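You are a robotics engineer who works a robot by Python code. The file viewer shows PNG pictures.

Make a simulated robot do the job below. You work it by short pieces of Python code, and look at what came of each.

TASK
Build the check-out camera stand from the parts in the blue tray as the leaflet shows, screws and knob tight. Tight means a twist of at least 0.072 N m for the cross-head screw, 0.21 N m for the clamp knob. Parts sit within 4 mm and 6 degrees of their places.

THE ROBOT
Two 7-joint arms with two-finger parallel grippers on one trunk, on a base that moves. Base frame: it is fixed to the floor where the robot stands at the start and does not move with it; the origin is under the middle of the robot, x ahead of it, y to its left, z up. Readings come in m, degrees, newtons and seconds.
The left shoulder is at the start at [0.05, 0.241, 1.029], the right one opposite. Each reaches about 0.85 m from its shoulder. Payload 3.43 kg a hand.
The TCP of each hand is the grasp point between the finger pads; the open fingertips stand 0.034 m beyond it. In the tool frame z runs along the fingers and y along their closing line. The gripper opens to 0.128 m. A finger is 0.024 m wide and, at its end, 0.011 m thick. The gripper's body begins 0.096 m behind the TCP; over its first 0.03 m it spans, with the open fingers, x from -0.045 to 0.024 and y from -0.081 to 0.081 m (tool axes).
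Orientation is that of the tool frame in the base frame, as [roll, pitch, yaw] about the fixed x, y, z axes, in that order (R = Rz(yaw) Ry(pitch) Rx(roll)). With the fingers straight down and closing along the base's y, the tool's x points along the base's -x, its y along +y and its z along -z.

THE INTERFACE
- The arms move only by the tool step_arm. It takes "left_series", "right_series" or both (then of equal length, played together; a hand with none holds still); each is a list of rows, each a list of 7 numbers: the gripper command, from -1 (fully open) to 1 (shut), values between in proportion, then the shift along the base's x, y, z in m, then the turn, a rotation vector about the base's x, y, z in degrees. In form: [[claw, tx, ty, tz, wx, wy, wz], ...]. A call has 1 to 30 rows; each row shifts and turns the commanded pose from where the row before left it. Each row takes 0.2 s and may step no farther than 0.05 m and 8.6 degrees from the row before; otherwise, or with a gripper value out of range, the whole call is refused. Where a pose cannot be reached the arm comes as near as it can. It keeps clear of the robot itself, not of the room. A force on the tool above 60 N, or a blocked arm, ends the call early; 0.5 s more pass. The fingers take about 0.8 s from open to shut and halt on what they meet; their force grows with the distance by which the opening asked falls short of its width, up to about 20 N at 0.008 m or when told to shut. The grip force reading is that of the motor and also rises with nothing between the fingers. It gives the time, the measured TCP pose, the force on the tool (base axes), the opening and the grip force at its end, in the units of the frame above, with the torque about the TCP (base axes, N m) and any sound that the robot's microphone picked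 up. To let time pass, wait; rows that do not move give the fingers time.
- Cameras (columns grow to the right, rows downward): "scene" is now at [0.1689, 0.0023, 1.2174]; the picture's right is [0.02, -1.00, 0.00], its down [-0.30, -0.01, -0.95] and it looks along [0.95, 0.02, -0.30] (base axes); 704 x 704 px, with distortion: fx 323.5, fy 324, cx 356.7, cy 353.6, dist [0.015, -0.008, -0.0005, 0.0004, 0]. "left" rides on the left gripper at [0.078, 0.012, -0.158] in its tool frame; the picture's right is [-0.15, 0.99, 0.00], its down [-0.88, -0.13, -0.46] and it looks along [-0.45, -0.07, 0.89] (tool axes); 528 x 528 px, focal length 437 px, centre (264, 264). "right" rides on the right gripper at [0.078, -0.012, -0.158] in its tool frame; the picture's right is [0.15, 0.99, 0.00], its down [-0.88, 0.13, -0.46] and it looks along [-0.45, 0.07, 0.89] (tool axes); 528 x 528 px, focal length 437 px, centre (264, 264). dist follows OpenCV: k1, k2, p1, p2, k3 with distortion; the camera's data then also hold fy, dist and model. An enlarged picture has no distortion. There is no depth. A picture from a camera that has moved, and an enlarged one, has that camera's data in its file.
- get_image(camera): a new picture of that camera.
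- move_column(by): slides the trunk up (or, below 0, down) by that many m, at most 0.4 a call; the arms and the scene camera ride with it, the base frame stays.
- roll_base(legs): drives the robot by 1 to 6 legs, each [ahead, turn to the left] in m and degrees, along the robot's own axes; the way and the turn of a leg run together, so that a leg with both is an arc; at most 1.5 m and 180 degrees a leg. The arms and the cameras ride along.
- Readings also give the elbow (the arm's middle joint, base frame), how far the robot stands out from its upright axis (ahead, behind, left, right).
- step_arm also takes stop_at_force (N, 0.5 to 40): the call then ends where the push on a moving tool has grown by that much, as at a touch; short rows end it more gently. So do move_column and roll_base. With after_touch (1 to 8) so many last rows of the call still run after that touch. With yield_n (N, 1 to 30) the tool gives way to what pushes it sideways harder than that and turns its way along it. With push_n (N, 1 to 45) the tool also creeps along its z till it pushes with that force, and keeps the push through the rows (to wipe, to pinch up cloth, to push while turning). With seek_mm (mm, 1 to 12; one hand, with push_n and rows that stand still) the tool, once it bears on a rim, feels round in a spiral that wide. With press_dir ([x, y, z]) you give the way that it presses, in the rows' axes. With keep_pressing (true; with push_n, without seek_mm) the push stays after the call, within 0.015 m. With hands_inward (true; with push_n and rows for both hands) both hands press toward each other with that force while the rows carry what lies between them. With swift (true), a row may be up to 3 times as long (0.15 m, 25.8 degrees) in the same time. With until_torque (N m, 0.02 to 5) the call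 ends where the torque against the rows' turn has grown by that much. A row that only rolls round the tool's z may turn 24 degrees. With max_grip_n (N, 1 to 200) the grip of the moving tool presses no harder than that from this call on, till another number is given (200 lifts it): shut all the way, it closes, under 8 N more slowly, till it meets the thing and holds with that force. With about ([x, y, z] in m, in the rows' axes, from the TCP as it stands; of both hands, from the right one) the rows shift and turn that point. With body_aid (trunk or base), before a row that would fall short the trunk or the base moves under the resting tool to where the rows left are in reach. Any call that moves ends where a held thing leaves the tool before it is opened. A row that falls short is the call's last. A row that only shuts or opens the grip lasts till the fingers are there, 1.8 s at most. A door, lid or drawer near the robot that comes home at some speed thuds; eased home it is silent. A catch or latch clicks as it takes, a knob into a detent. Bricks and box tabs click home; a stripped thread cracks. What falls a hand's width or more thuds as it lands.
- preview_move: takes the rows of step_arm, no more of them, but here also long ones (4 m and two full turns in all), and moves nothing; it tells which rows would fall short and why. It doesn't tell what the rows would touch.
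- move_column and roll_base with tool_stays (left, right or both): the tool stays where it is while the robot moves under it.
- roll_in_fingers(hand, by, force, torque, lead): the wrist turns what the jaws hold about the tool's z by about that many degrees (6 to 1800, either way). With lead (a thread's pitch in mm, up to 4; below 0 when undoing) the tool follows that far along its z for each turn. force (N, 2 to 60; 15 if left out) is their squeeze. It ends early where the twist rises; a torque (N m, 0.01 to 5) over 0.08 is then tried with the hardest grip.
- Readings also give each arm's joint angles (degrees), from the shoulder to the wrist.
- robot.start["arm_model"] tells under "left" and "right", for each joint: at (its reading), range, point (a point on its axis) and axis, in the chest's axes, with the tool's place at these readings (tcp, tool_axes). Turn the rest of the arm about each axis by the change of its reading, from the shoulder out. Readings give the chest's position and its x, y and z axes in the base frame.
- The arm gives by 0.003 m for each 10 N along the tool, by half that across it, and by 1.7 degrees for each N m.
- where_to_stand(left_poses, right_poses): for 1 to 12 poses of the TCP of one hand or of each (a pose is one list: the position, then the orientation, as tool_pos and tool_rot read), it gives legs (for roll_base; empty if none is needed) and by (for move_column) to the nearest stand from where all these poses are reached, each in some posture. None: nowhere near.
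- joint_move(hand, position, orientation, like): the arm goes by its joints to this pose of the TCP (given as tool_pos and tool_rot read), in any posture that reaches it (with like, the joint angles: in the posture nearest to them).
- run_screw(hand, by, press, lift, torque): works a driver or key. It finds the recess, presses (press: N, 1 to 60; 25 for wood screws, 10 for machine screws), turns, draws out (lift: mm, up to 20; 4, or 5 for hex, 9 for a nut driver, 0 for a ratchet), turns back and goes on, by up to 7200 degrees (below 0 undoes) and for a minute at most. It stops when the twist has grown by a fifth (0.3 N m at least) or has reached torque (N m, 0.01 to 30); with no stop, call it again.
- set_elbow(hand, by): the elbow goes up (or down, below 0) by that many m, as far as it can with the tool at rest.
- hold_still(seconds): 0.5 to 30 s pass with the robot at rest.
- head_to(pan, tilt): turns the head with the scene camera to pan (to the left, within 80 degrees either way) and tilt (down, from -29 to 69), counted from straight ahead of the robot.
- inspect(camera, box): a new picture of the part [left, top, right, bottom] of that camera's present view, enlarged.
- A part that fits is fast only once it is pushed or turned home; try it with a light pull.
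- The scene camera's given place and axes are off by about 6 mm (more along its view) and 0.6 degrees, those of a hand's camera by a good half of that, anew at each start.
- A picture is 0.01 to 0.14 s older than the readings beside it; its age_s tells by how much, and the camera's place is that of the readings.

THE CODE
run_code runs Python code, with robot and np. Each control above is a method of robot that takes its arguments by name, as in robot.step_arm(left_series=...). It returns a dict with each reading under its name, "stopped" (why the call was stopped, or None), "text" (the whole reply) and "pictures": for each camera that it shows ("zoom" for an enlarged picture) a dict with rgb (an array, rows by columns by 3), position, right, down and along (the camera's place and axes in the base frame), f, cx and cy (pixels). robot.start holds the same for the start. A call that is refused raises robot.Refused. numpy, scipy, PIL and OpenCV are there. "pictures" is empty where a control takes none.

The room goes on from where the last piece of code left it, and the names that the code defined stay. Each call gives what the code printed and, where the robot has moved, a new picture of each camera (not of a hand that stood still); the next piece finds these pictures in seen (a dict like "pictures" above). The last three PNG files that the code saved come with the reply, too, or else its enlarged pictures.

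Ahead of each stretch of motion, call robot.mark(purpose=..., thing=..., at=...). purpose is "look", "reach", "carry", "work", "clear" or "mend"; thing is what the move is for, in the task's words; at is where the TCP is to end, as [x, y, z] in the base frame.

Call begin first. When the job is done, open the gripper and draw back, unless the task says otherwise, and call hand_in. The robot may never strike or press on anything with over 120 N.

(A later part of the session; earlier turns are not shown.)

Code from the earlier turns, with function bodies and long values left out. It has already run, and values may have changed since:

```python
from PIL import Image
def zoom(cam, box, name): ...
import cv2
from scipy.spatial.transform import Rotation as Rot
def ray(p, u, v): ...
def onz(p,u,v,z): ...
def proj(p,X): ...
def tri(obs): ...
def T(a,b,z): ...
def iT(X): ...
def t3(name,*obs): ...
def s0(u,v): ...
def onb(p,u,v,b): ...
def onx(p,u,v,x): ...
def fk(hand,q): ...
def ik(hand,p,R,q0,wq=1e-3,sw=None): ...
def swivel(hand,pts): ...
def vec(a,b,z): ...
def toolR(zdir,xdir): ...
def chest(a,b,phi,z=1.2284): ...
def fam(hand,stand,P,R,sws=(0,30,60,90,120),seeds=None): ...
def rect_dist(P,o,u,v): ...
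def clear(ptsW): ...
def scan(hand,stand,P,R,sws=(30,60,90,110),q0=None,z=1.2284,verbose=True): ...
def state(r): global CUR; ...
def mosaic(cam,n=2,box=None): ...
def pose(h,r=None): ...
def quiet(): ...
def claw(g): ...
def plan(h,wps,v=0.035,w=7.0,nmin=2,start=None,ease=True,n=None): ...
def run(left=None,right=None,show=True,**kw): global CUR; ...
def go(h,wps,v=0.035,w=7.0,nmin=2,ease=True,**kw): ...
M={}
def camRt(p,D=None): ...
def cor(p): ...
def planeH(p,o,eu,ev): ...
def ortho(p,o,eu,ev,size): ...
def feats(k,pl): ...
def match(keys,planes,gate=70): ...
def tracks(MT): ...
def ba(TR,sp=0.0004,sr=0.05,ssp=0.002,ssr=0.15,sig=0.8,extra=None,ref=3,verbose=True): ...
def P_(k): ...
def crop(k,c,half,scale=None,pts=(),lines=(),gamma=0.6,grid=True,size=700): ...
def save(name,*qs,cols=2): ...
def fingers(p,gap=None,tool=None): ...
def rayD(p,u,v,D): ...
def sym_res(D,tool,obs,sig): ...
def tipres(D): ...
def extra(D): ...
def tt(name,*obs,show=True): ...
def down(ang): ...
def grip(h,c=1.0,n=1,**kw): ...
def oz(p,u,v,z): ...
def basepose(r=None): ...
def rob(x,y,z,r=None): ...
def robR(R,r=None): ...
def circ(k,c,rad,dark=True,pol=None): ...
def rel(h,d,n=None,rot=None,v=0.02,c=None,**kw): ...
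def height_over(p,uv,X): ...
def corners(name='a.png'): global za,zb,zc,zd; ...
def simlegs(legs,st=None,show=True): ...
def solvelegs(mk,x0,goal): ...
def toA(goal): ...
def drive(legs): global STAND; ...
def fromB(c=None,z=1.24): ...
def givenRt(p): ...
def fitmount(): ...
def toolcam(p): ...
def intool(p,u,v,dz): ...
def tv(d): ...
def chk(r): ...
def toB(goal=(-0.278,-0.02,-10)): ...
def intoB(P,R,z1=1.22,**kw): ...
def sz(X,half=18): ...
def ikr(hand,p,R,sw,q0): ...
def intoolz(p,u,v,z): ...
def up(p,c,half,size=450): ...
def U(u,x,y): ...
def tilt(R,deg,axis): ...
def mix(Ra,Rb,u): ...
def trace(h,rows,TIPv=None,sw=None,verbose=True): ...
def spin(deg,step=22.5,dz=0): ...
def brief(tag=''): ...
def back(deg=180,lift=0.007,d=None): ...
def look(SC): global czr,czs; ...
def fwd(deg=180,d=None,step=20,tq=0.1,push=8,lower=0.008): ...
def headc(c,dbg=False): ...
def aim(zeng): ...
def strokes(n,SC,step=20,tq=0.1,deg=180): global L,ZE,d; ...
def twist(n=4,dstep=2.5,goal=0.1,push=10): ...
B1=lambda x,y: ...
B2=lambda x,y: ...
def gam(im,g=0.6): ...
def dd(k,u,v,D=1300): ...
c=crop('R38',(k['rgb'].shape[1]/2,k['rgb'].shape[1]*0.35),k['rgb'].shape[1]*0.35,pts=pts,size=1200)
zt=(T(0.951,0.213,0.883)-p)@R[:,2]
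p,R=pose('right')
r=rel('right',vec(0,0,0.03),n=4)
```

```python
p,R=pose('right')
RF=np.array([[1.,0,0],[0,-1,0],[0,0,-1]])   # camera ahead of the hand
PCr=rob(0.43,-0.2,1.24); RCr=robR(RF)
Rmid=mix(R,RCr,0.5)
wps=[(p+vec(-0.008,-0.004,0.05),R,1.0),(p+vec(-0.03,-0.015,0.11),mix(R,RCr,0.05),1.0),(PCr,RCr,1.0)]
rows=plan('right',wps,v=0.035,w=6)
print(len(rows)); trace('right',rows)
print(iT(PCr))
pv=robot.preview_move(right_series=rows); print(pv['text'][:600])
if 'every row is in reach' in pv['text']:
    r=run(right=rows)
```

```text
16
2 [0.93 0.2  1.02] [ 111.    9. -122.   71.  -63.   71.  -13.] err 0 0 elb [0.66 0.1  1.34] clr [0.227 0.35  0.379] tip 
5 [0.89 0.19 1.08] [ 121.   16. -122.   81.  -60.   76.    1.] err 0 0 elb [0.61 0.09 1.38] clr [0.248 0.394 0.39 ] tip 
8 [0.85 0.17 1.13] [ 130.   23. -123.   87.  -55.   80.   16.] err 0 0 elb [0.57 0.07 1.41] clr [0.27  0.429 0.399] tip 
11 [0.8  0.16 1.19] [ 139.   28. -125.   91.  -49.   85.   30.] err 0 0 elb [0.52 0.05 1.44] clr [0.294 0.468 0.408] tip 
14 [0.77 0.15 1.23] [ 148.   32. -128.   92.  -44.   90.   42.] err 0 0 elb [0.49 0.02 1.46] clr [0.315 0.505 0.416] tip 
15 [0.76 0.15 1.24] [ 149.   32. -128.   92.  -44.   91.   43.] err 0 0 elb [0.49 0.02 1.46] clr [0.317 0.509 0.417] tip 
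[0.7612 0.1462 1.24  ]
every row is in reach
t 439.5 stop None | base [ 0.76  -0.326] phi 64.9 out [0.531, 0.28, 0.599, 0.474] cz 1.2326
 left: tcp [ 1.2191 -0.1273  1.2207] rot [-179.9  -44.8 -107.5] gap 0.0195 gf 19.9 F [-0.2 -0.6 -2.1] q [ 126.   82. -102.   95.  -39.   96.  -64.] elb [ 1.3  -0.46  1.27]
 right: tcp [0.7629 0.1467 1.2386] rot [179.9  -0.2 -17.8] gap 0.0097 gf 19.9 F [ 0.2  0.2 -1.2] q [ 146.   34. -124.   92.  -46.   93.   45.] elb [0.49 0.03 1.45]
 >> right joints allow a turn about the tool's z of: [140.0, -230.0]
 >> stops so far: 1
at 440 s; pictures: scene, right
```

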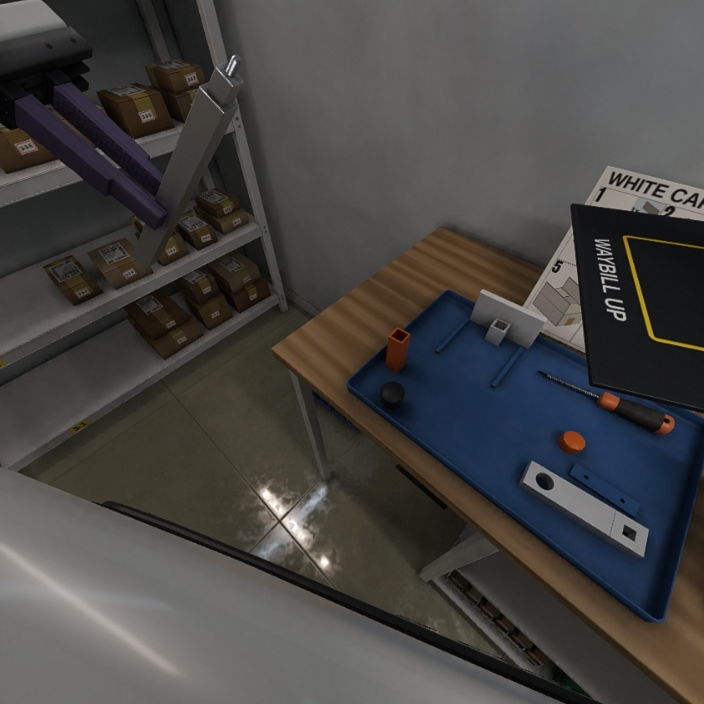

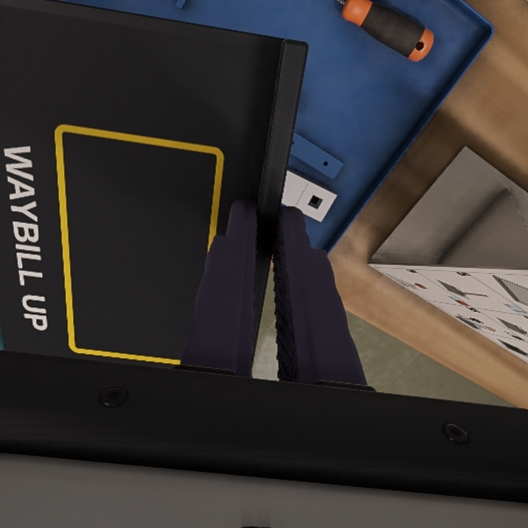

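```python
import dis,io
def src(fn):
    s=io.StringIO(); dis.dis(fn,file=s); 
    return '\n'.join(l for l in s.getvalue().split('\n') if l.strip())
def ops(co):
    return ' '.join((str(i.argrepr) if i.argrepr else i.opname) for i in dis.get_instructions(co) if i.opname not in('RESUME','PUSH_NULL'))
for fn in (toB,toA,solvelegs,drive,simlegs):
    print('==',fn.__name__); print(ops(fn.__code__))
    for c_ in fn.__code__.co_consts:
        if hasattr(c_,'co_code'): print('   sub:',ops(c_))
```

```text
== toB
ph basepose + NULL CALL 2 BINARY_SUBSCR ph goal 0 BINARY_SUBSCR 0.075 - goal 1 BINARY_SUBSCR 0.04 + -80 BUILD_TUPLE pre drive + NULL solvelegs + NULL ph BUILD_TUPLE <code object <lambda> at 0x7ff5a8b0b330, file "code46", line 8> MAKE_FUNCTION closure BUILD_LIST (0.4, 0.7, 80) LIST_EXTEND pre CALL CALL POP_TOP drive + NULL solvelegs + NULL <code object <lambda> at 0x7ff5a8b508a0, file "code46", line 9> MAKE_FUNCTION BUILD_LIST (-0.03, 0.11, 70) LIST_EXTEND goal CALL CALL POP_TOP None
   sub: COPY_FREE_VARS -0.18 ph BUILD_LIST x 0 BINARY_SUBSCR UNARY_NEGATIVE 0 BUILD_LIST x 1 BINARY_SUBSCR UNARY_NEGATIVE x 2 BINARY_SUBSCR BUILD_LIST BUILD_LIST RETURN_VALUE
   sub: x 0 BINARY_SUBSCR 0 BUILD_LIST x 1 BINARY_SUBSCR x 2 BINARY_SUBSCR UNARY_NEGATIVE BUILD_LIST BUILD_LIST RETURN_VALUE
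== toA
ph basepose + NULL CALL 2 BINARY_SUBSCR ph solvelegs + NULL ph BUILD_TUPLE <code object <lambda> at 0x7ff5a8af8be0, file "code41", line 4> MAKE_FUNCTION closure BUILD_LIST (0.55, 0.4, 90) LIST_EXTEND goal CALL RETURN_VALUE
   sub: COPY_FREE_VARS -0.1 80 ph + BUILD_LIST x 0 BINARY_SUBSCR -80 BUILD_LIST x 1 BINARY_SUBSCR 0 BUILD_LIST 0.18 x 2 BINARY_SUBSCR UNARY_NEGATIVE BUILD_LIST BUILD_LIST RETURN_VALUE
== solvelegs
mk goal least_squares + NULL goal mk BUILD_TUPLE <code object <lambda> at 0x7ff5a8b48030, file "code40", line 11> MAKE_FUNCTION closure x0 CALL s mk s x CALL GET_ITER d t SWAP BUILD_LIST SWAP GET_ITER to L2 UNPACK_SEQUENCE d, t round + NULL float + NULL d CALL 4 CALL round + NULL float + NULL t CALL 2 CALL BUILD_LIST LIST_APPEND to L1 END_FOR POP_TOP legs d t print + NULL legs CALL POP_TOP simlegs + NULL legs CALL POP_TOP legs RETURN_VALUE SWAP POP_TOP SWAP t d RERAISE
   sub: COPY_FREE_VARS np array + NULL|self simlegs + NULL mk x CALL False ('show',) CALL_KW None 3 BINARY_SLICE CALL goal - BUILD_LIST (1, 1, 0.01) LIST_EXTEND * RETURN_VALUE
== drive
state + NULL robot roll_base + NULL|self legs ('legs',) CALL_KW CALL r STAND 1 += STAND r 'stopped' BINARY_SUBSCR TO_BOOL to L1 RuntimeError + NULL r 'stopped' BINARY_SUBSCR CALL RAISE_VARARGS r RETURN_VALUE
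== simlegs
st COPY TO_BOOL to L1 POP_TOP basepose + NULL CALL UNPACK_SEQUENCE a, b ph 9 md legs GET_ITER EXTENDED_ARG to L6 UNPACK_SEQUENCE d, t range + NULL 50 CALL GET_ITER to L4 i np radians + NULL|self ph, t 100 / - CALL p, a d 50 / np cos + NULL|self p CALL * += a, b d 50 / np sin + NULL|self p CALL * += b, ph t 50 / -= ph min + NULL md np hypot + NULL|self max + NULL 0 0.018 a - a 1.27 - CALL max + NULL 0 -0.005 0.019 max + NULL a 0 CALL * - b - CALL CALL CALL md to L3 END_FOR POP_TOP show TO_BOOL to L5 to L2 print + NULL '  ->' round + NULL a 3 CALL round + NULL b 3 CALL round + NULL ph 1 CALL 'min dist' round + NULL md 3 CALL CALL POP_TOP EXTENDED_ARG to L2 END_FOR POP_TOP a, b ph, md BUILD_TUPLE RETURN_VALUE
at 440 s; pictures: none, as the robot has not moved
```

```python
ph=basepose()[2]
legs=solvelegs(lambda x:[[-0.18,ph],[-x[0],0],[-x[1],x[2]]],[0.4,0.7,80],(-0.278-0.075,-0.02+0.04,-80))
```

```text
[[-0.18, 64.9], [-0.4482, 0.0], [-0.7384, 80.0]]
  -> 0.616 -0.417 -0.0 min dist 0.309
  -> 0.168 -0.417 -0.0 min dist 0.309
  -> -0.353 0.02 -80.0 min dist 0.309
at 440 s; pictures: none, as the robot has not moved
```

```python
robot.mark(purpose='carry',thing='platen',at=list(T(0.29,0.474,0.905)))
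toB()
r=state(robot.head_to(pan=-58,tilt=38))
```

```text
[[-0.18, 64.9], [-0.4482, 0.0], [-0.7384, 80.0]]
  -> 0.616 -0.417 -0.0 min dist 0.309
  -> 0.168 -0.417 -0.0 min dist 0.309
  -> -0.353 0.02 -80.0 min dist 0.309
t 448.8 stop None | base [-0.345  0.046] phi -80.4 out [0.533, 0.28, 0.599, 0.475] cz 1.2316
 left: tcp [-0.6109 -0.3868  1.2205] rot [179.9 -44.8  37.7] gap 0.0195 gf 19.7 F [ 0.6 -0.4 -1.3] q [ 126.   82. -102.   95.  -39.   97.  -64.] elb [-0.87 -0.15  1.27]
 right: tcp [-0.0794 -0.3526  1.2373] rot [-179.8    0.   127.5] gap 0.0097 gf 20.2 F [-0.3 -0.3 -1.9] q [ 146.   34. -124.   92.  -46.   93.   45.] elb [ 0.08 -0.1   1.44]
 >> stops so far: 1
 >> cut short: leg 3
[[-0.002, 0.0], [0.1015, -70.4]]
  -> -0.345 0.048 -80.4 min dist 0.363
  -> -0.278 -0.02 -10.0 min dist 0.296
t 452.8 stop None | base [-0.283 -0.027] phi -10.0 out [0.532, 0.28, 0.599, 0.475] cz 1.2321
 left: tcp [ 0.0341 -0.4141  1.2201] rot [-180.   -44.9  -32.9] gap 0.0195 gf 20.2 F [ 0.1  0.2 -1.3] q [ 126.   82. -102.   95.  -39.   97.  -64.] elb [-0.27 -0.58  1.27]
 right: tcp [0.1771 0.0983 1.2382] rot [-179.9    0.    56.8] gap 0.0097 gf 20.1 F [ 0.1 -0.6 -2.1] q [ 146.   34. -124.   92.  -47.   93.   45.] elb [-0.01  0.33  1.44]
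 >> stops so far: 1
t 454.7 stop None | base [-0.283 -0.027] phi -10.0 out [0.532, 0.28, 0.599, 0.475] cz 1.2321
 left: tcp [ 0.0345 -0.414   1.2202] rot [-180.   -44.9  -32.9] gap 0.0195 gf 20.0 F [ 0.1  0.4 -1. ] q [ 126.   82. -102.   95.  -39.   97.  -64.] elb [-0.27 -0.58  1.26]
 right: tcp [0.1772 0.0984 1.2382] rot [-179.8    0.    56.8] gap 0.0097 gf 19.9 F [-0.4 -0.3 -2.3] q [ 146.   34. -124.   92.  -47.   93.   45.] elb [-0.01  0.34  1.44]
 >> stops so far: 1
at 455 s; pictures: scene, right, left
```

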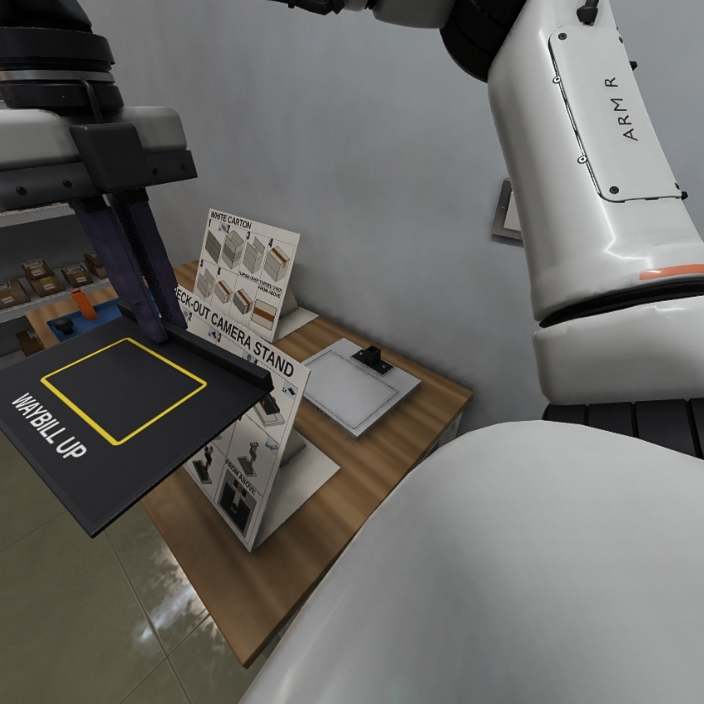

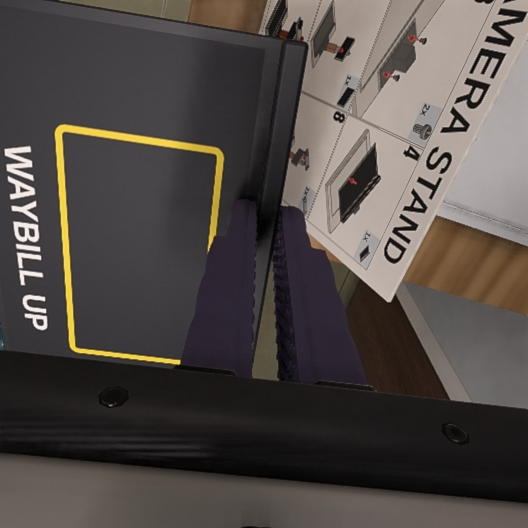

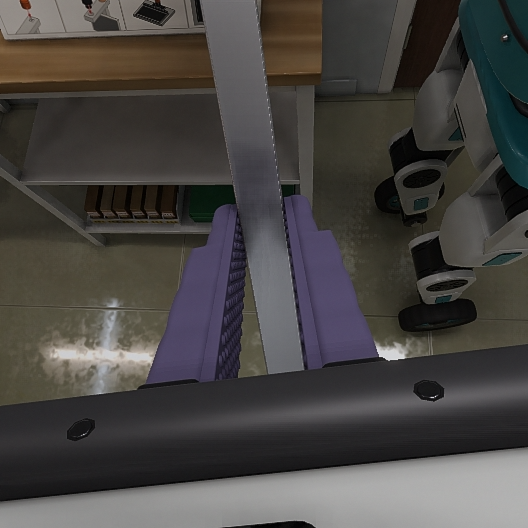

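```python
z1=robot.inspect(camera='right',box=[300,110,420,270])['pictures']['zoom']
Image.fromarray(np.rot90(z1['rgb'],1)).save('step4.png')
M['S41']=mosaic('scene',2,[280,320,430,470])
nest=[T(0.149,0.333,0.871),T(0.372,0.333,0.871),T(0.372,0.479,0.871),T(0.149,0.479,0.871),T(0.2592,0.5168,0.9074)]
k=M['S41']; W=k['rgb'].shape[1]
c41=crop('S41',(W/2,W/2),W/2,pts=nest,size=1200); save('s41.png',c41,cols=1)
print([k for k in M if k.startswith('z')], [ (k,M[k]['rgb'].shape) for k in ('S3','S4','R4','R3','L3','S6')])
```

```text
['zS_a', 'zS_b', 'zS_c', 'zL_a', 'zL_b', 'zR_a', 'zr18'] [('S3', (2023, 2674, 3)), ('S4', (2023, 2674, 3)), ('R4', (1467, 1467, 3)), ('R3', (1467, 1467, 3)), ('L3', (1467, 1467, 3)), ('S6', (1356, 1358, 3))]
at 455 s; pictures: step4.png, s41.png
```

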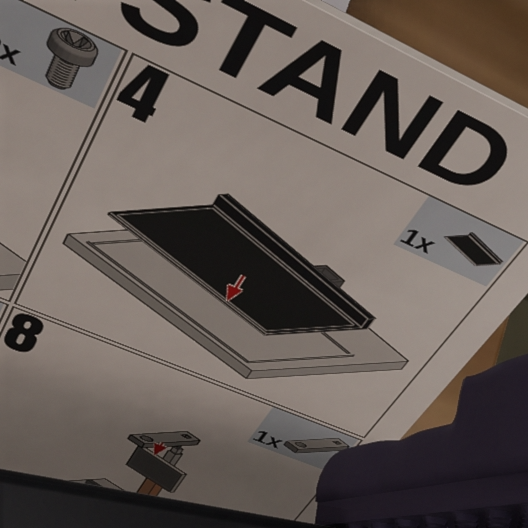

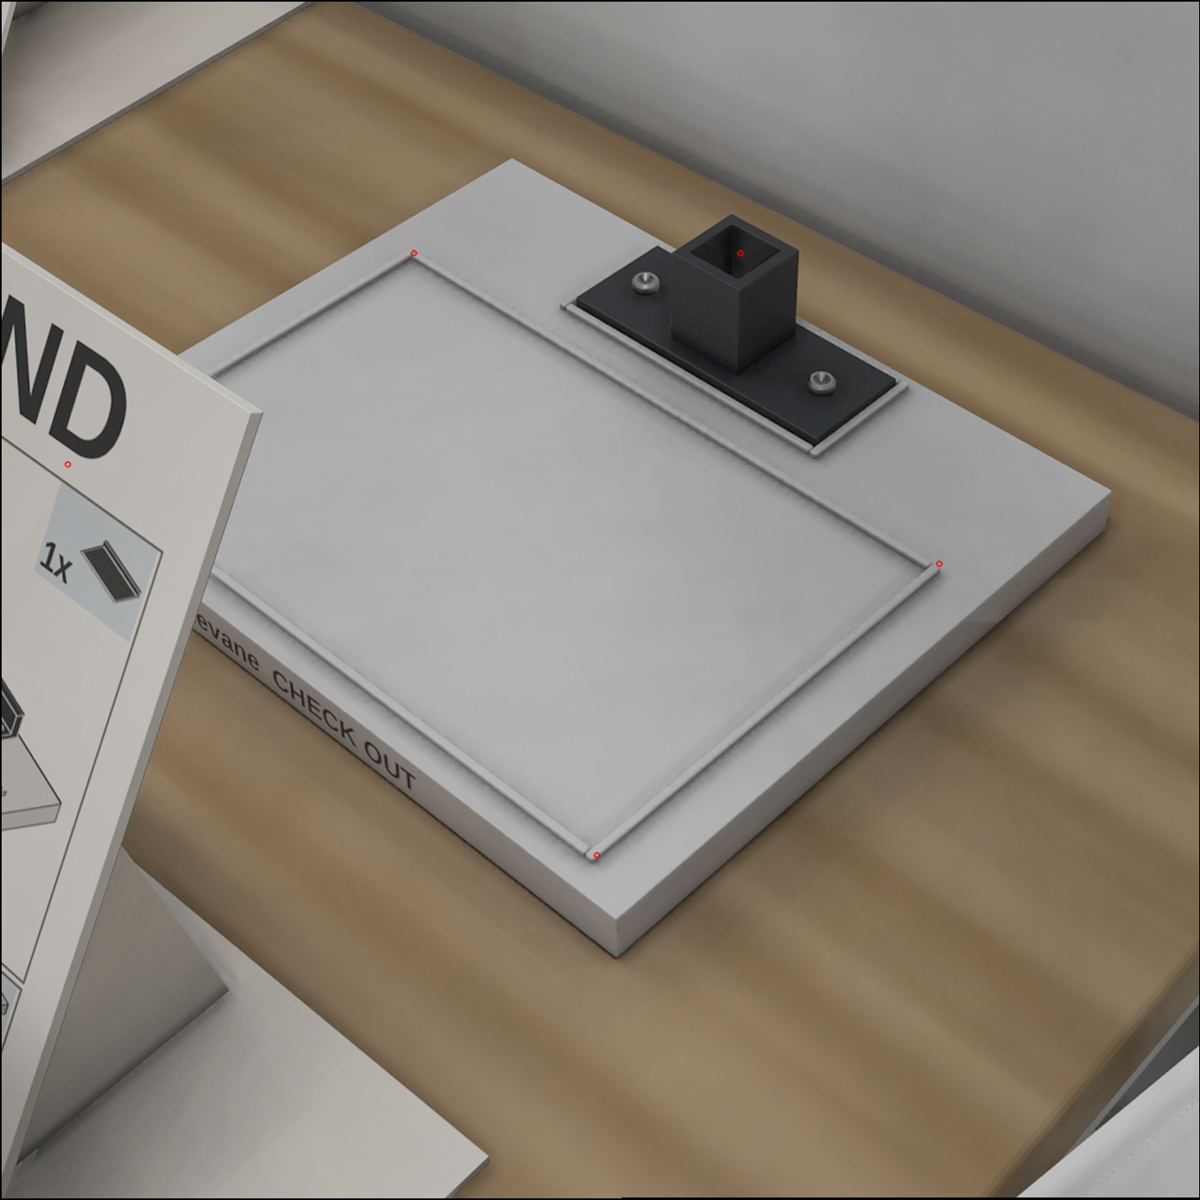

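```python
M['R41']=mosaic('right',3,[0,0,400,400]); M['S41b']=mosaic('scene',2,[0,280,290,570])
Image.fromarray(gam(M['R41']['rgb'])).resize((1300,1300)).save('R41.png'); Image.fromarray(gam(M['S41b']['rgb'])).resize((1300,1300)).save('S41b.png')
print(M['R41']['rgb'].shape,M['S41b']['rgb'].shape)
```

```text
(1485, 1485, 3) (1356, 1344, 3)
at 455 s; pictures: R41.png, S41b.png
```

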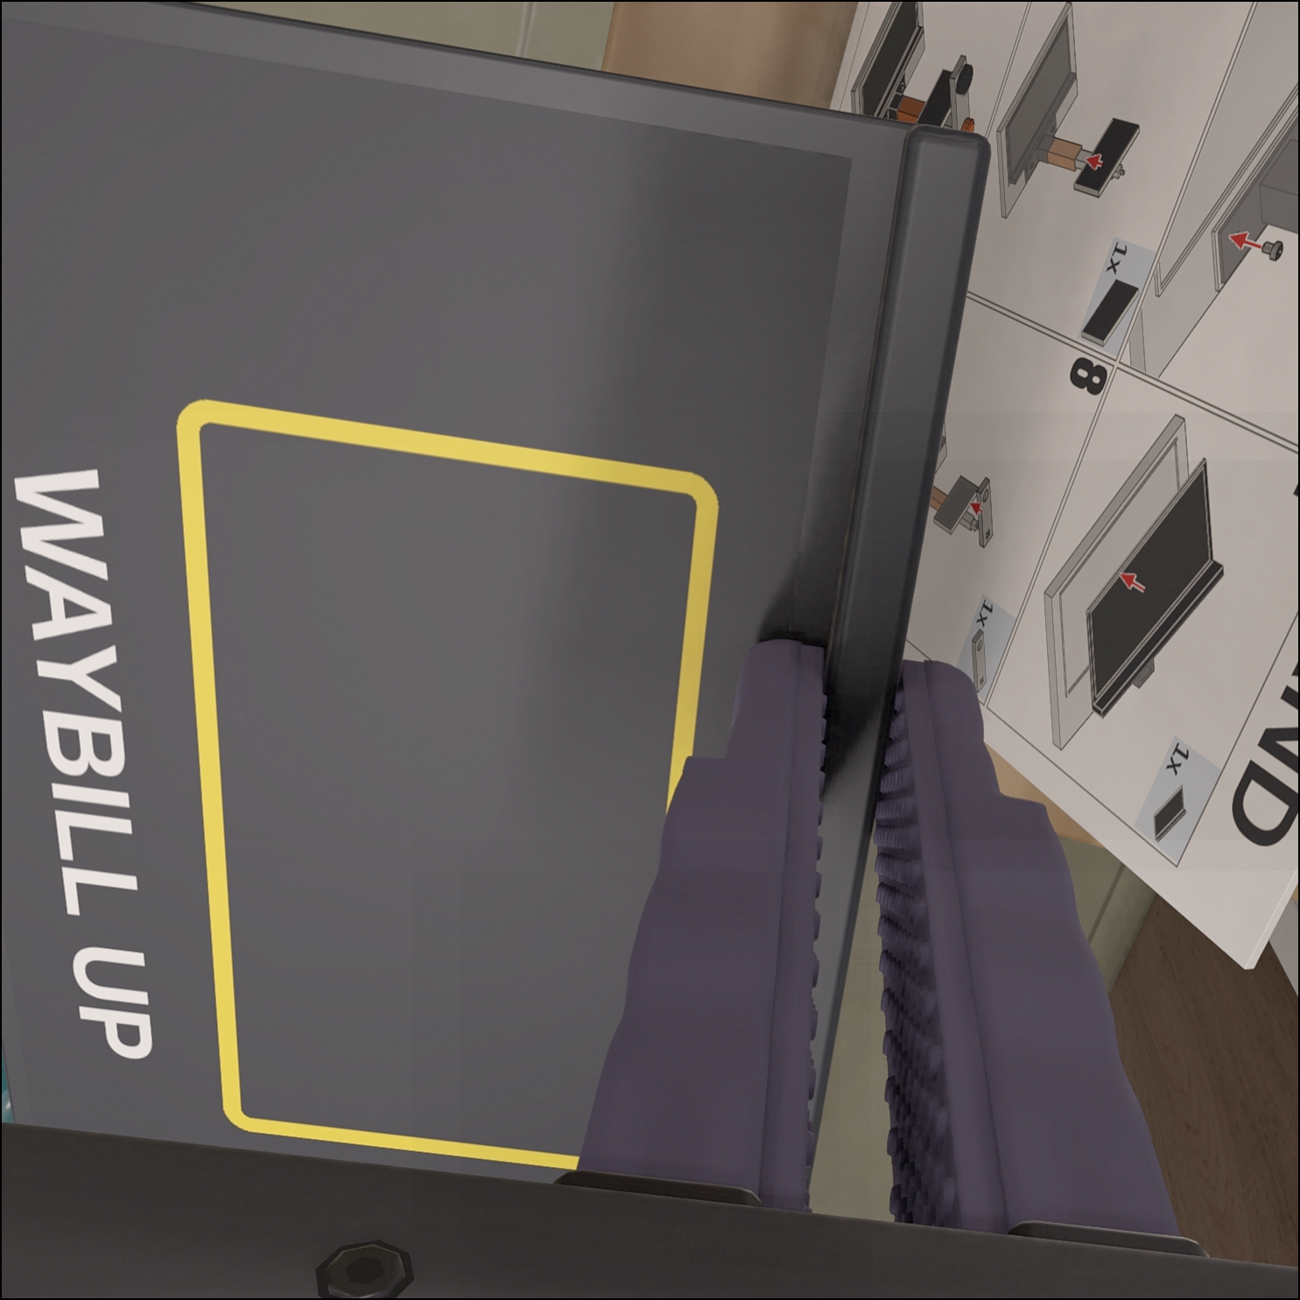

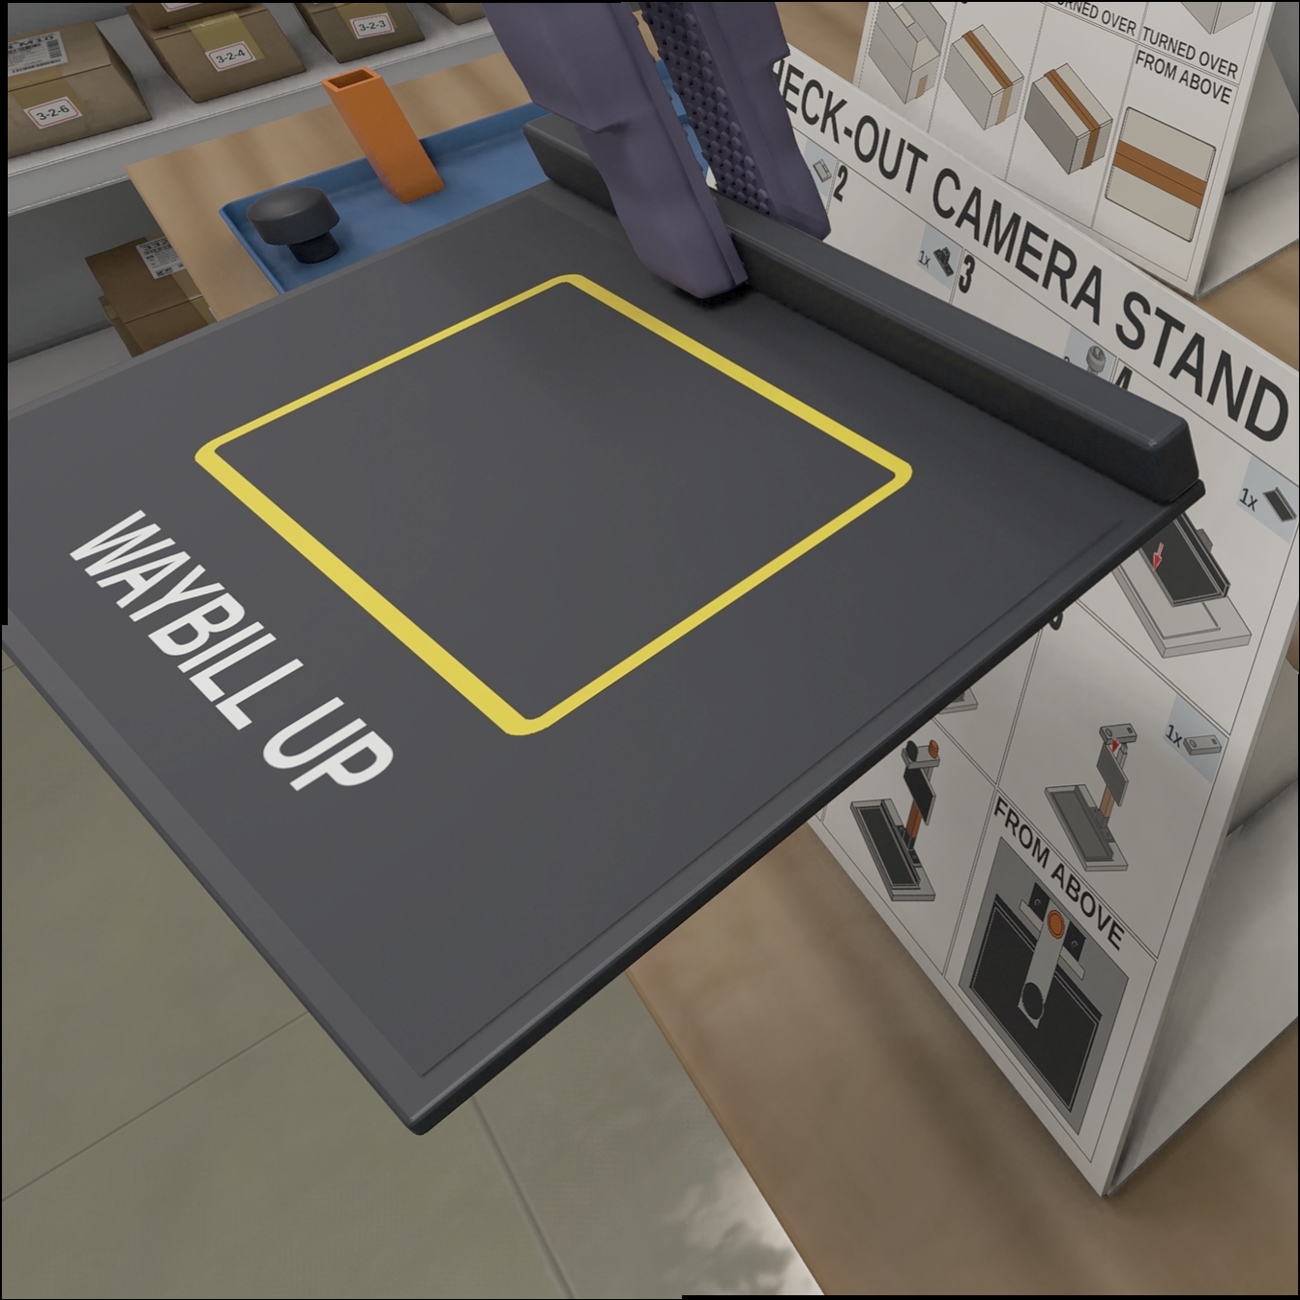

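```python
def dd(k,u,v,D=1300):
    s=M[k]['rgb'].shape[1]/D; s2=M[k]['rgb'].shape[0]/D
    return (M[k],(u+0.5)*s-0.5,(v+0.5)*s2-0.5)
p,R=pose('right')
ob={'yf+':((192,413),(207,454)),'yr+':((703,488),(568,277)),'yf-':((238,1118),(524,726)),'W':((98,470),(138,510))}
for k_,(a_,b_) in ob.items():
    X=tt(k_,dd('R41',*a_),dd('S41b',*b_)); print('    tool',np.round(R.T@(X-p),4), ' handcam only',np.round(intoolz(*dd('R41',*a_),0.0355),4))
for nm_,uv_ in dict(e1=(130,8),e2=(520,62),e3=(910,122),y1=(215,412),y2=(690,481),y3=(255,1124),y4=(575,1162),yl1=(189,440),yl2=(232,1100),front=(8,1090),fr=(990,140),fr2=(818,1150)).items():
    print(nm_,np.round(intoolz(*dd('R41',*uv_),0.0355),4))
for nm_,uv_ in dict(c_front_minus=(418,1120),c_rear_minus=(1203,480),fe=(8,630),pe=(8,415)).items():
    X=oz(*dd('S41b',*uv_),p[2]-0.0355); print(nm_,np.round(R.T@(X-p),4))
```

```text
yf+            [ 0.1917 -0.      1.198 ] [0.47 0.47]
    tool [ 0.031  -0.0944  0.0405]  handcam only [ 0.0307 -0.0931  0.0355]
yr+            [0.204  0.0687 1.1992] [0.19 0.19]
    tool [ 0.0314 -0.0245  0.0391]  handcam only [ 0.0309 -0.025   0.0355]
yf-            [0.0734 0.0208 1.1986] [0.62 0.62]
    tool [-0.0891 -0.094   0.0399]  handcam only [-0.0876 -0.0926  0.0355]
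W              [ 0.1801 -0.0116  1.1988] [0.83 0.83]
    tool [ 0.0216 -0.1077  0.0398]  handcam only [ 0.0212 -0.1061  0.0355]
e1 [ 0.0768 -0.0974  0.0355]
e2 [ 0.0781 -0.0518  0.0355]
e3 [ 0.0788 -0.0046  0.0355]
y1 [ 0.0313 -0.0901  0.0355]
y2 [ 0.0316 -0.0268  0.0355]
y3 [-0.0884 -0.0898  0.0355]
y4 [-0.0887 -0.035   0.0355]
yl1 [ 0.0271 -0.0937  0.0355]
yl2 [-0.0838 -0.0934  0.0355]
front [-0.0872 -0.1307  0.0355]
fr [0.0784 0.0054 0.0355]
fr2 [-0.0799  0.0065  0.0355]
c_front_minus [-0.1433 -0.1324  0.036 ]
c_rear_minus [-0.1421  0.0022  0.0355]
fe [-0.0012 -0.1318  0.036 ]
pe [ 0.0698 -0.112   0.0359]
at 455 s; pictures: none, as the robot has not moved
```

```python
NC=[oz(c41,u,v,0.870) for u,v in ((413,257),(935,568),(592,856))]
for X in NC: print(np.round(iT(X),4))
print('len a',np.linalg.norm(NC[0]-NC[1]),'len b',np.linalg.norm(NC[1]-NC[2]))
print('socket top corners',[np.round(iT(oz(c41,u,v,0.9074)),4) for u,v in ((732,214),(798,249),(739,288),(671,250))])
NCEN=(NC[0]+NC[2])/2; print('nest centre',iT(NCEN))
RN=down(90.6)
PN=NCEN+RN[:,0]*0.0295+RN[:,1]*0.0635; PN[2]=0.8684+0.003+0.0365
print(iT(PN))
PNa=PN+vec(0,-0.004,0.022)
p,R=pose('right')
wps=[(T(0.225,0.30,1.225),mix(R,RN,0.5),1.0),(T(0.27,0.44,1.17),RN,1.0),(T(0.287,0.462,1.06),RN,1.0),(PNa,RN,1.0)]
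rows=plan('right',wps,v=0.035,w=7); print(len(rows)); trace('right',rows)
# clearance of platen over leaflet top (b 0.22,z 1.116)
P_c=p.copy(); Rr=Rot.from_matrix(R)
for i,row in enumerate(rows):
    P_c=P_c+np.array(row[1:4]); Rr=Rot.from_rotvec(np.radians(row[4:]))*Rr
    fr=iT(P_c+Rr.as_matrix()@np.array([0,-0.133,0.04])); 
    if i%2==0: print(i,np.round(fr,3))
```

```text
[0.3717 0.4782 0.87  ]
[0.1494 0.4776 0.87  ]
[0.1503 0.3325 0.87  ]
len a 0.22223058717295222 len b 0.14505410670537097
socket top corners [array([0.2749, 0.531 , 0.9074]), array([0.2472, 0.5308, 0.9074]), array([0.2479, 0.503 , 0.9074]), array([0.2765, 0.5033, 0.9074])]
nest centre [0.261  0.4053 0.87  ]
[0.2898 0.4692 0.9079]
20
2 [0.2  0.18 1.23] [ 153.   40. -137.   92.  -47.   92.   35.] err 0 0 elb [-0.03  0.37  1.44] clr [0.225 0.593 0.178] tip 
5 [0.22 0.27 1.23] [ 156.   47. -147.   85.  -51.   95.   23.] err 0 0 elb [-0.05  0.4   1.43] clr [0.226 0.524 0.148] tip 
8 [0.25 0.36 1.2 ] [ 151.   54. -147.   74.  -59.   97.   13.] err 1 1 elb [-0.04  0.42  1.39] clr [0.22  0.448 0.123] tip 
11 [0.27 0.44 1.16] [ 141.   56. -147.   60.  -63.   95.    2.] err 1 1 elb [-0.02  0.43  1.36] clr [0.211 0.375 0.118] tip 
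14 [0.29 0.46 1.06] [ 130.   59. -147.   60.  -63.   83.   -1.] err 0 0 elb [-0.01  0.44  1.33] clr [0.199 0.3   0.101] tip 
17 [0.29 0.46 0.96] [ 115.   62. -141.   61.  -65.   72.   -0.] err 0 0 elb [0.   0.44 1.28] clr [0.183 0.254 0.099] tip 
19 [0.29 0.47 0.93] [ 107.   62. -136.   59.  -66.   69.   -1.] err 0 0 elb [0.01 0.44 1.27] clr [0.175 0.244 0.098] tip 
0 [ 0.159 -0.017  1.198]
2 [0.178 0.046 1.193]
4 [0.197 0.11  1.189]
6 [0.217 0.173 1.183]
8 [0.24  0.231 1.16 ]
10 [0.264 0.29  1.137]
12 [0.278 0.316 1.085]
14 [0.288 0.329 1.021]
16 [0.29  0.331 0.956]
18 [0.291 0.332 0.9  ]
at 455 s; pictures: none, as the robot has not moved
```

```python
PN=NCEN+RN[:,0]*0.0295+RN[:,1]*0.065; PN[2]=0.8684+0.003+0.0365
PNa=PN+vec(0,-0.001,0.018)
wps=[(T(0.225,0.30,1.23),mix(R,RN,0.5),1.0),(T(0.27,0.44,1.185),RN,1.0),(T(0.287,0.465,1.06),RN,1.0),(PNa,RN,1.0)]
rows=plan('right',wps,v=0.035,w=7)
robot.mark(purpose='carry',thing='platen',at=list(PN))
r=run(right=rows)
M['R42']=mosaic('right',3,[0,0,450,400]); M['S42']=mosaic('scene',2,[280,320,430,470])
Image.fromarray(gam(M['R42']['rgb'])).save('R42.png'); Image.fromarray(gam(M['S42']['rgb'])).save('S42.png')
print(M['R42']['rgb'].shape,M['S42']['rgb'].shape)
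```

```text
t 459.2 stop None | base [-0.283 -0.027] phi -10.0 out [0.579, 0.28, 0.599, 0.653] cz 1.2323
 left: tcp [ 0.0345 -0.414   1.2202] rot [-180.   -44.9  -32.9] gap 0.0195 gf 19.7 F [ 0.  -0.1 -0.4] q [ 126.   82. -102.   95.  -39.   97.  -64.] elb [-0.27 -0.58  1.26]
 right: tcp [0.2902 0.4699 0.9266] rot [179.8  -0.1  46.3] gap 0.0097 gf 19.8 F [-0.5 -1.1 -1.6] q [ 100.   64. -122.   58.  -74.   72.    0.] elb [0.   0.44 1.25]
 >> right joints allow a turn about the tool's z of: [170.0, -170.0]
 >> stops so far: 1
(1486, 1486, 3) (1354, 1355, 3)
at 459 s; pictures: scene, right, R42.png, S42.png
```

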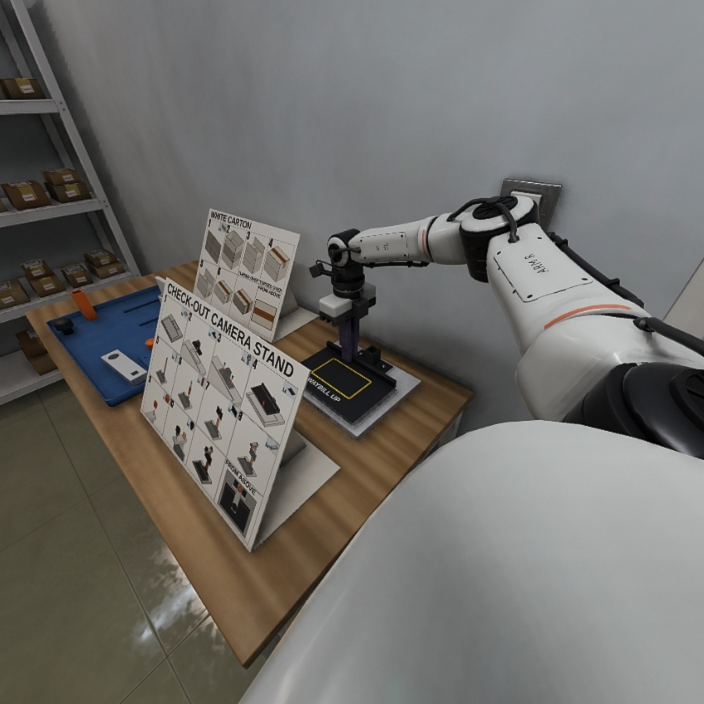

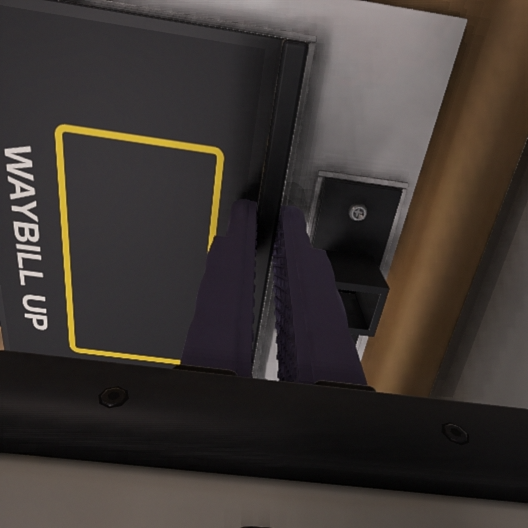

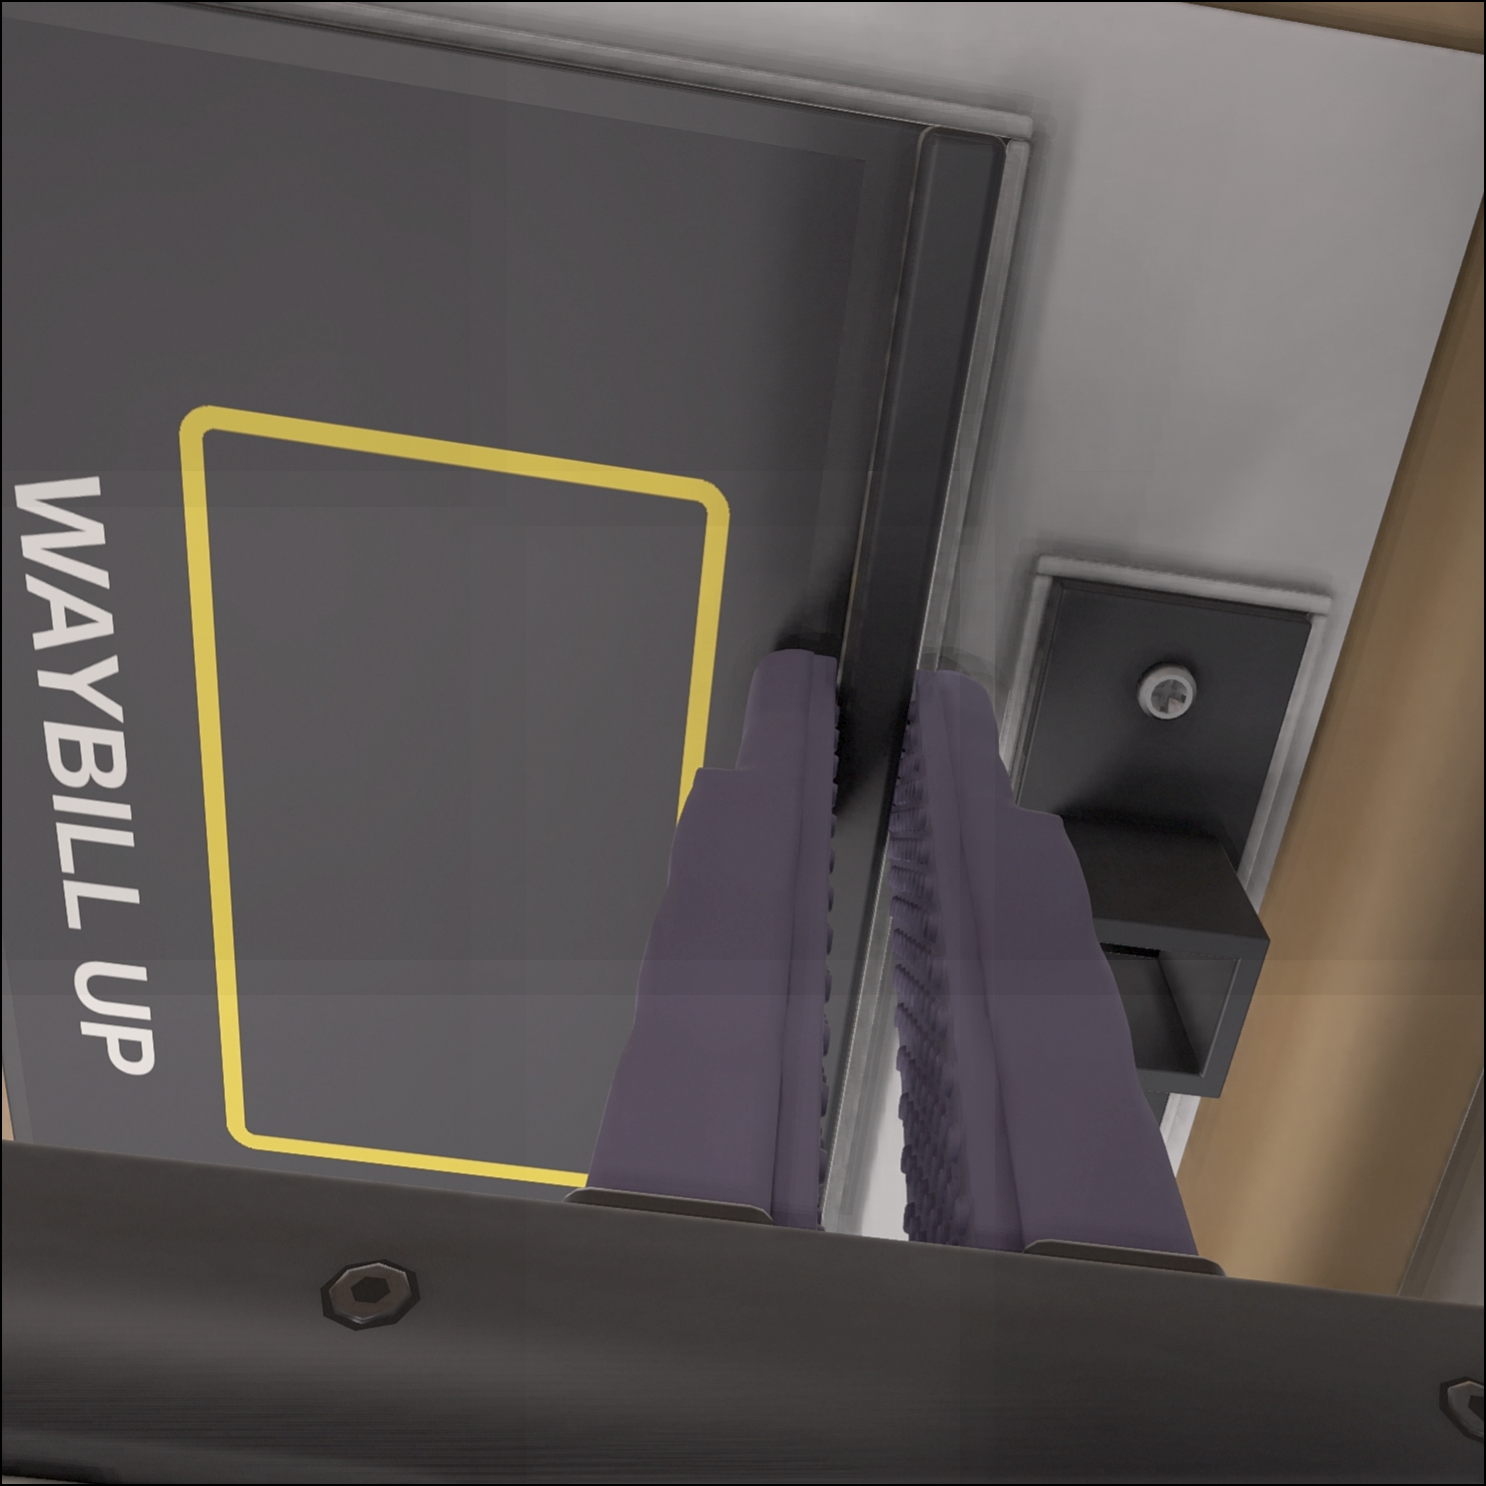

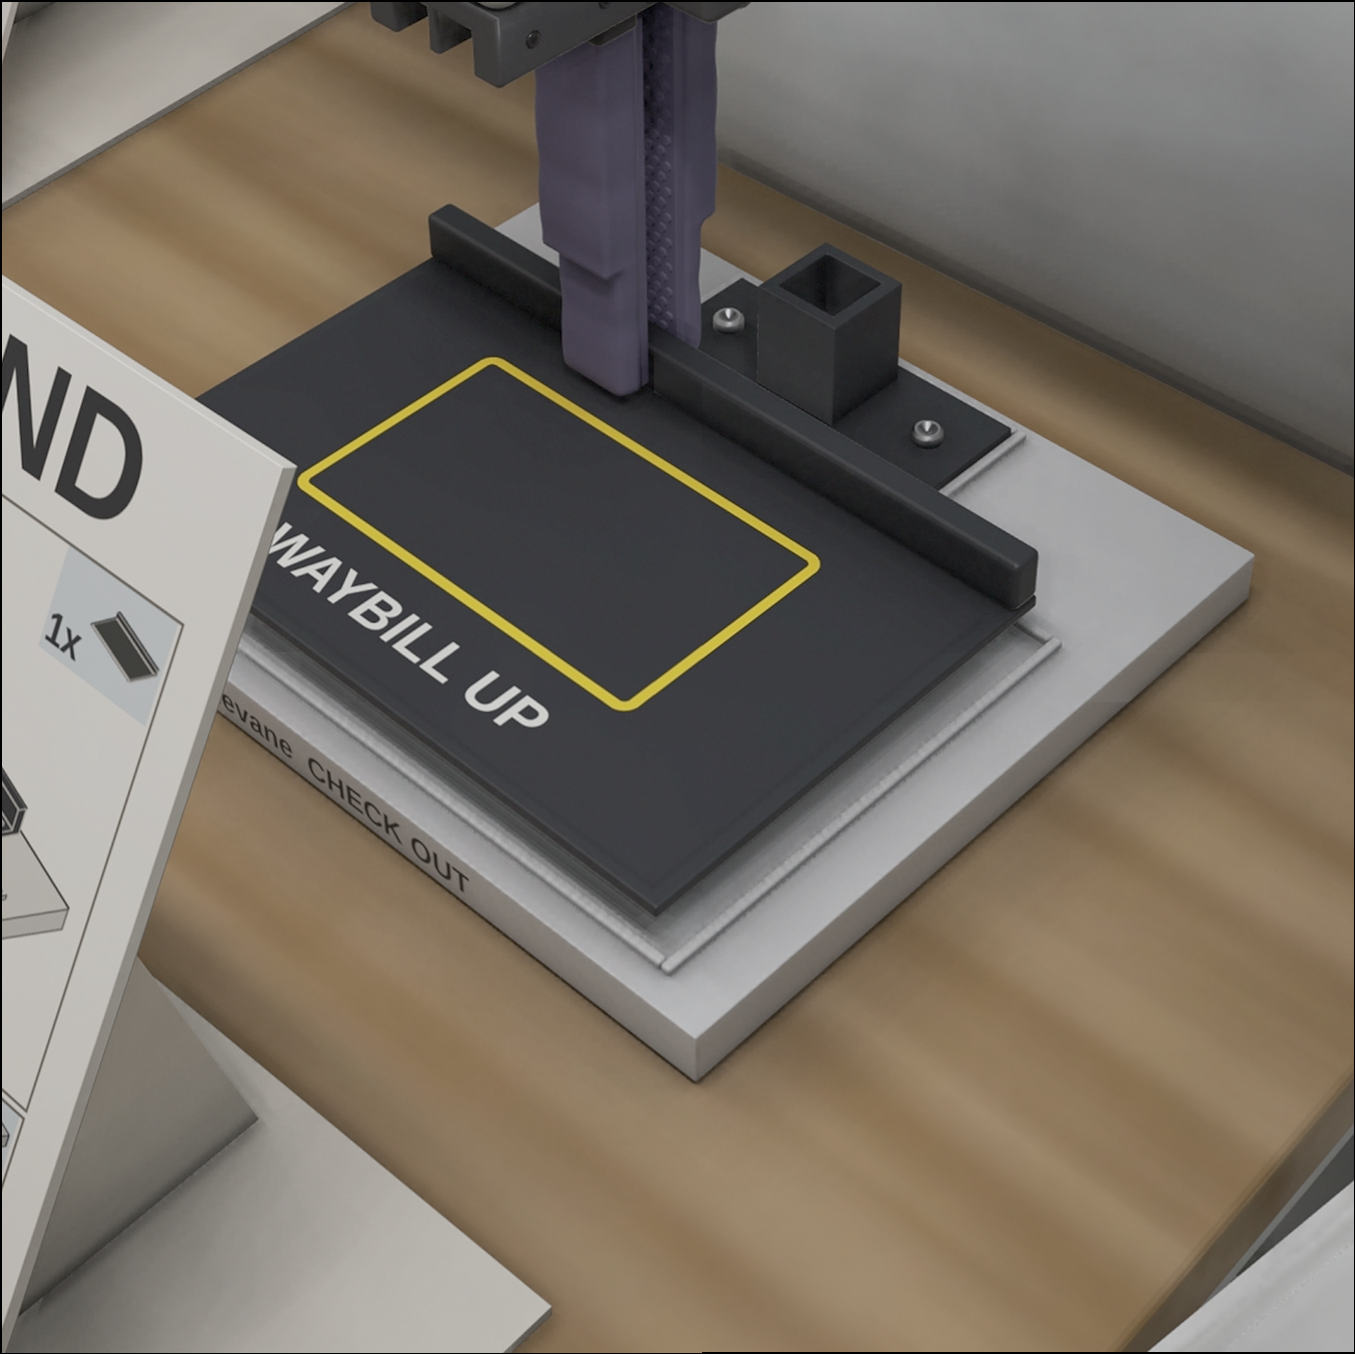

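```python
k=M['R42']; g=gam(k['rgb'],0.55)
Image.fromarray(np.vstack([cv2.resize(g[0:190,60:560],(1500,570),interpolation=cv2.INTER_CUBIC),cv2.resize(g[40:230,600:1100],(1500,570),interpolation=cv2.INTER_CUBIC)])).save('a.png')
Image.fromarray(np.hstack([cv2.resize(g[130:400,940:1060],(600,1350),interpolation=cv2.INTER_CUBIC),cv2.resize(g[970:1240,790:910],(600,1350),interpolation=cv2.INTER_CUBIC)])).save('b.png')
```

```text
at 459 s; pictures: a.png, b.png
```

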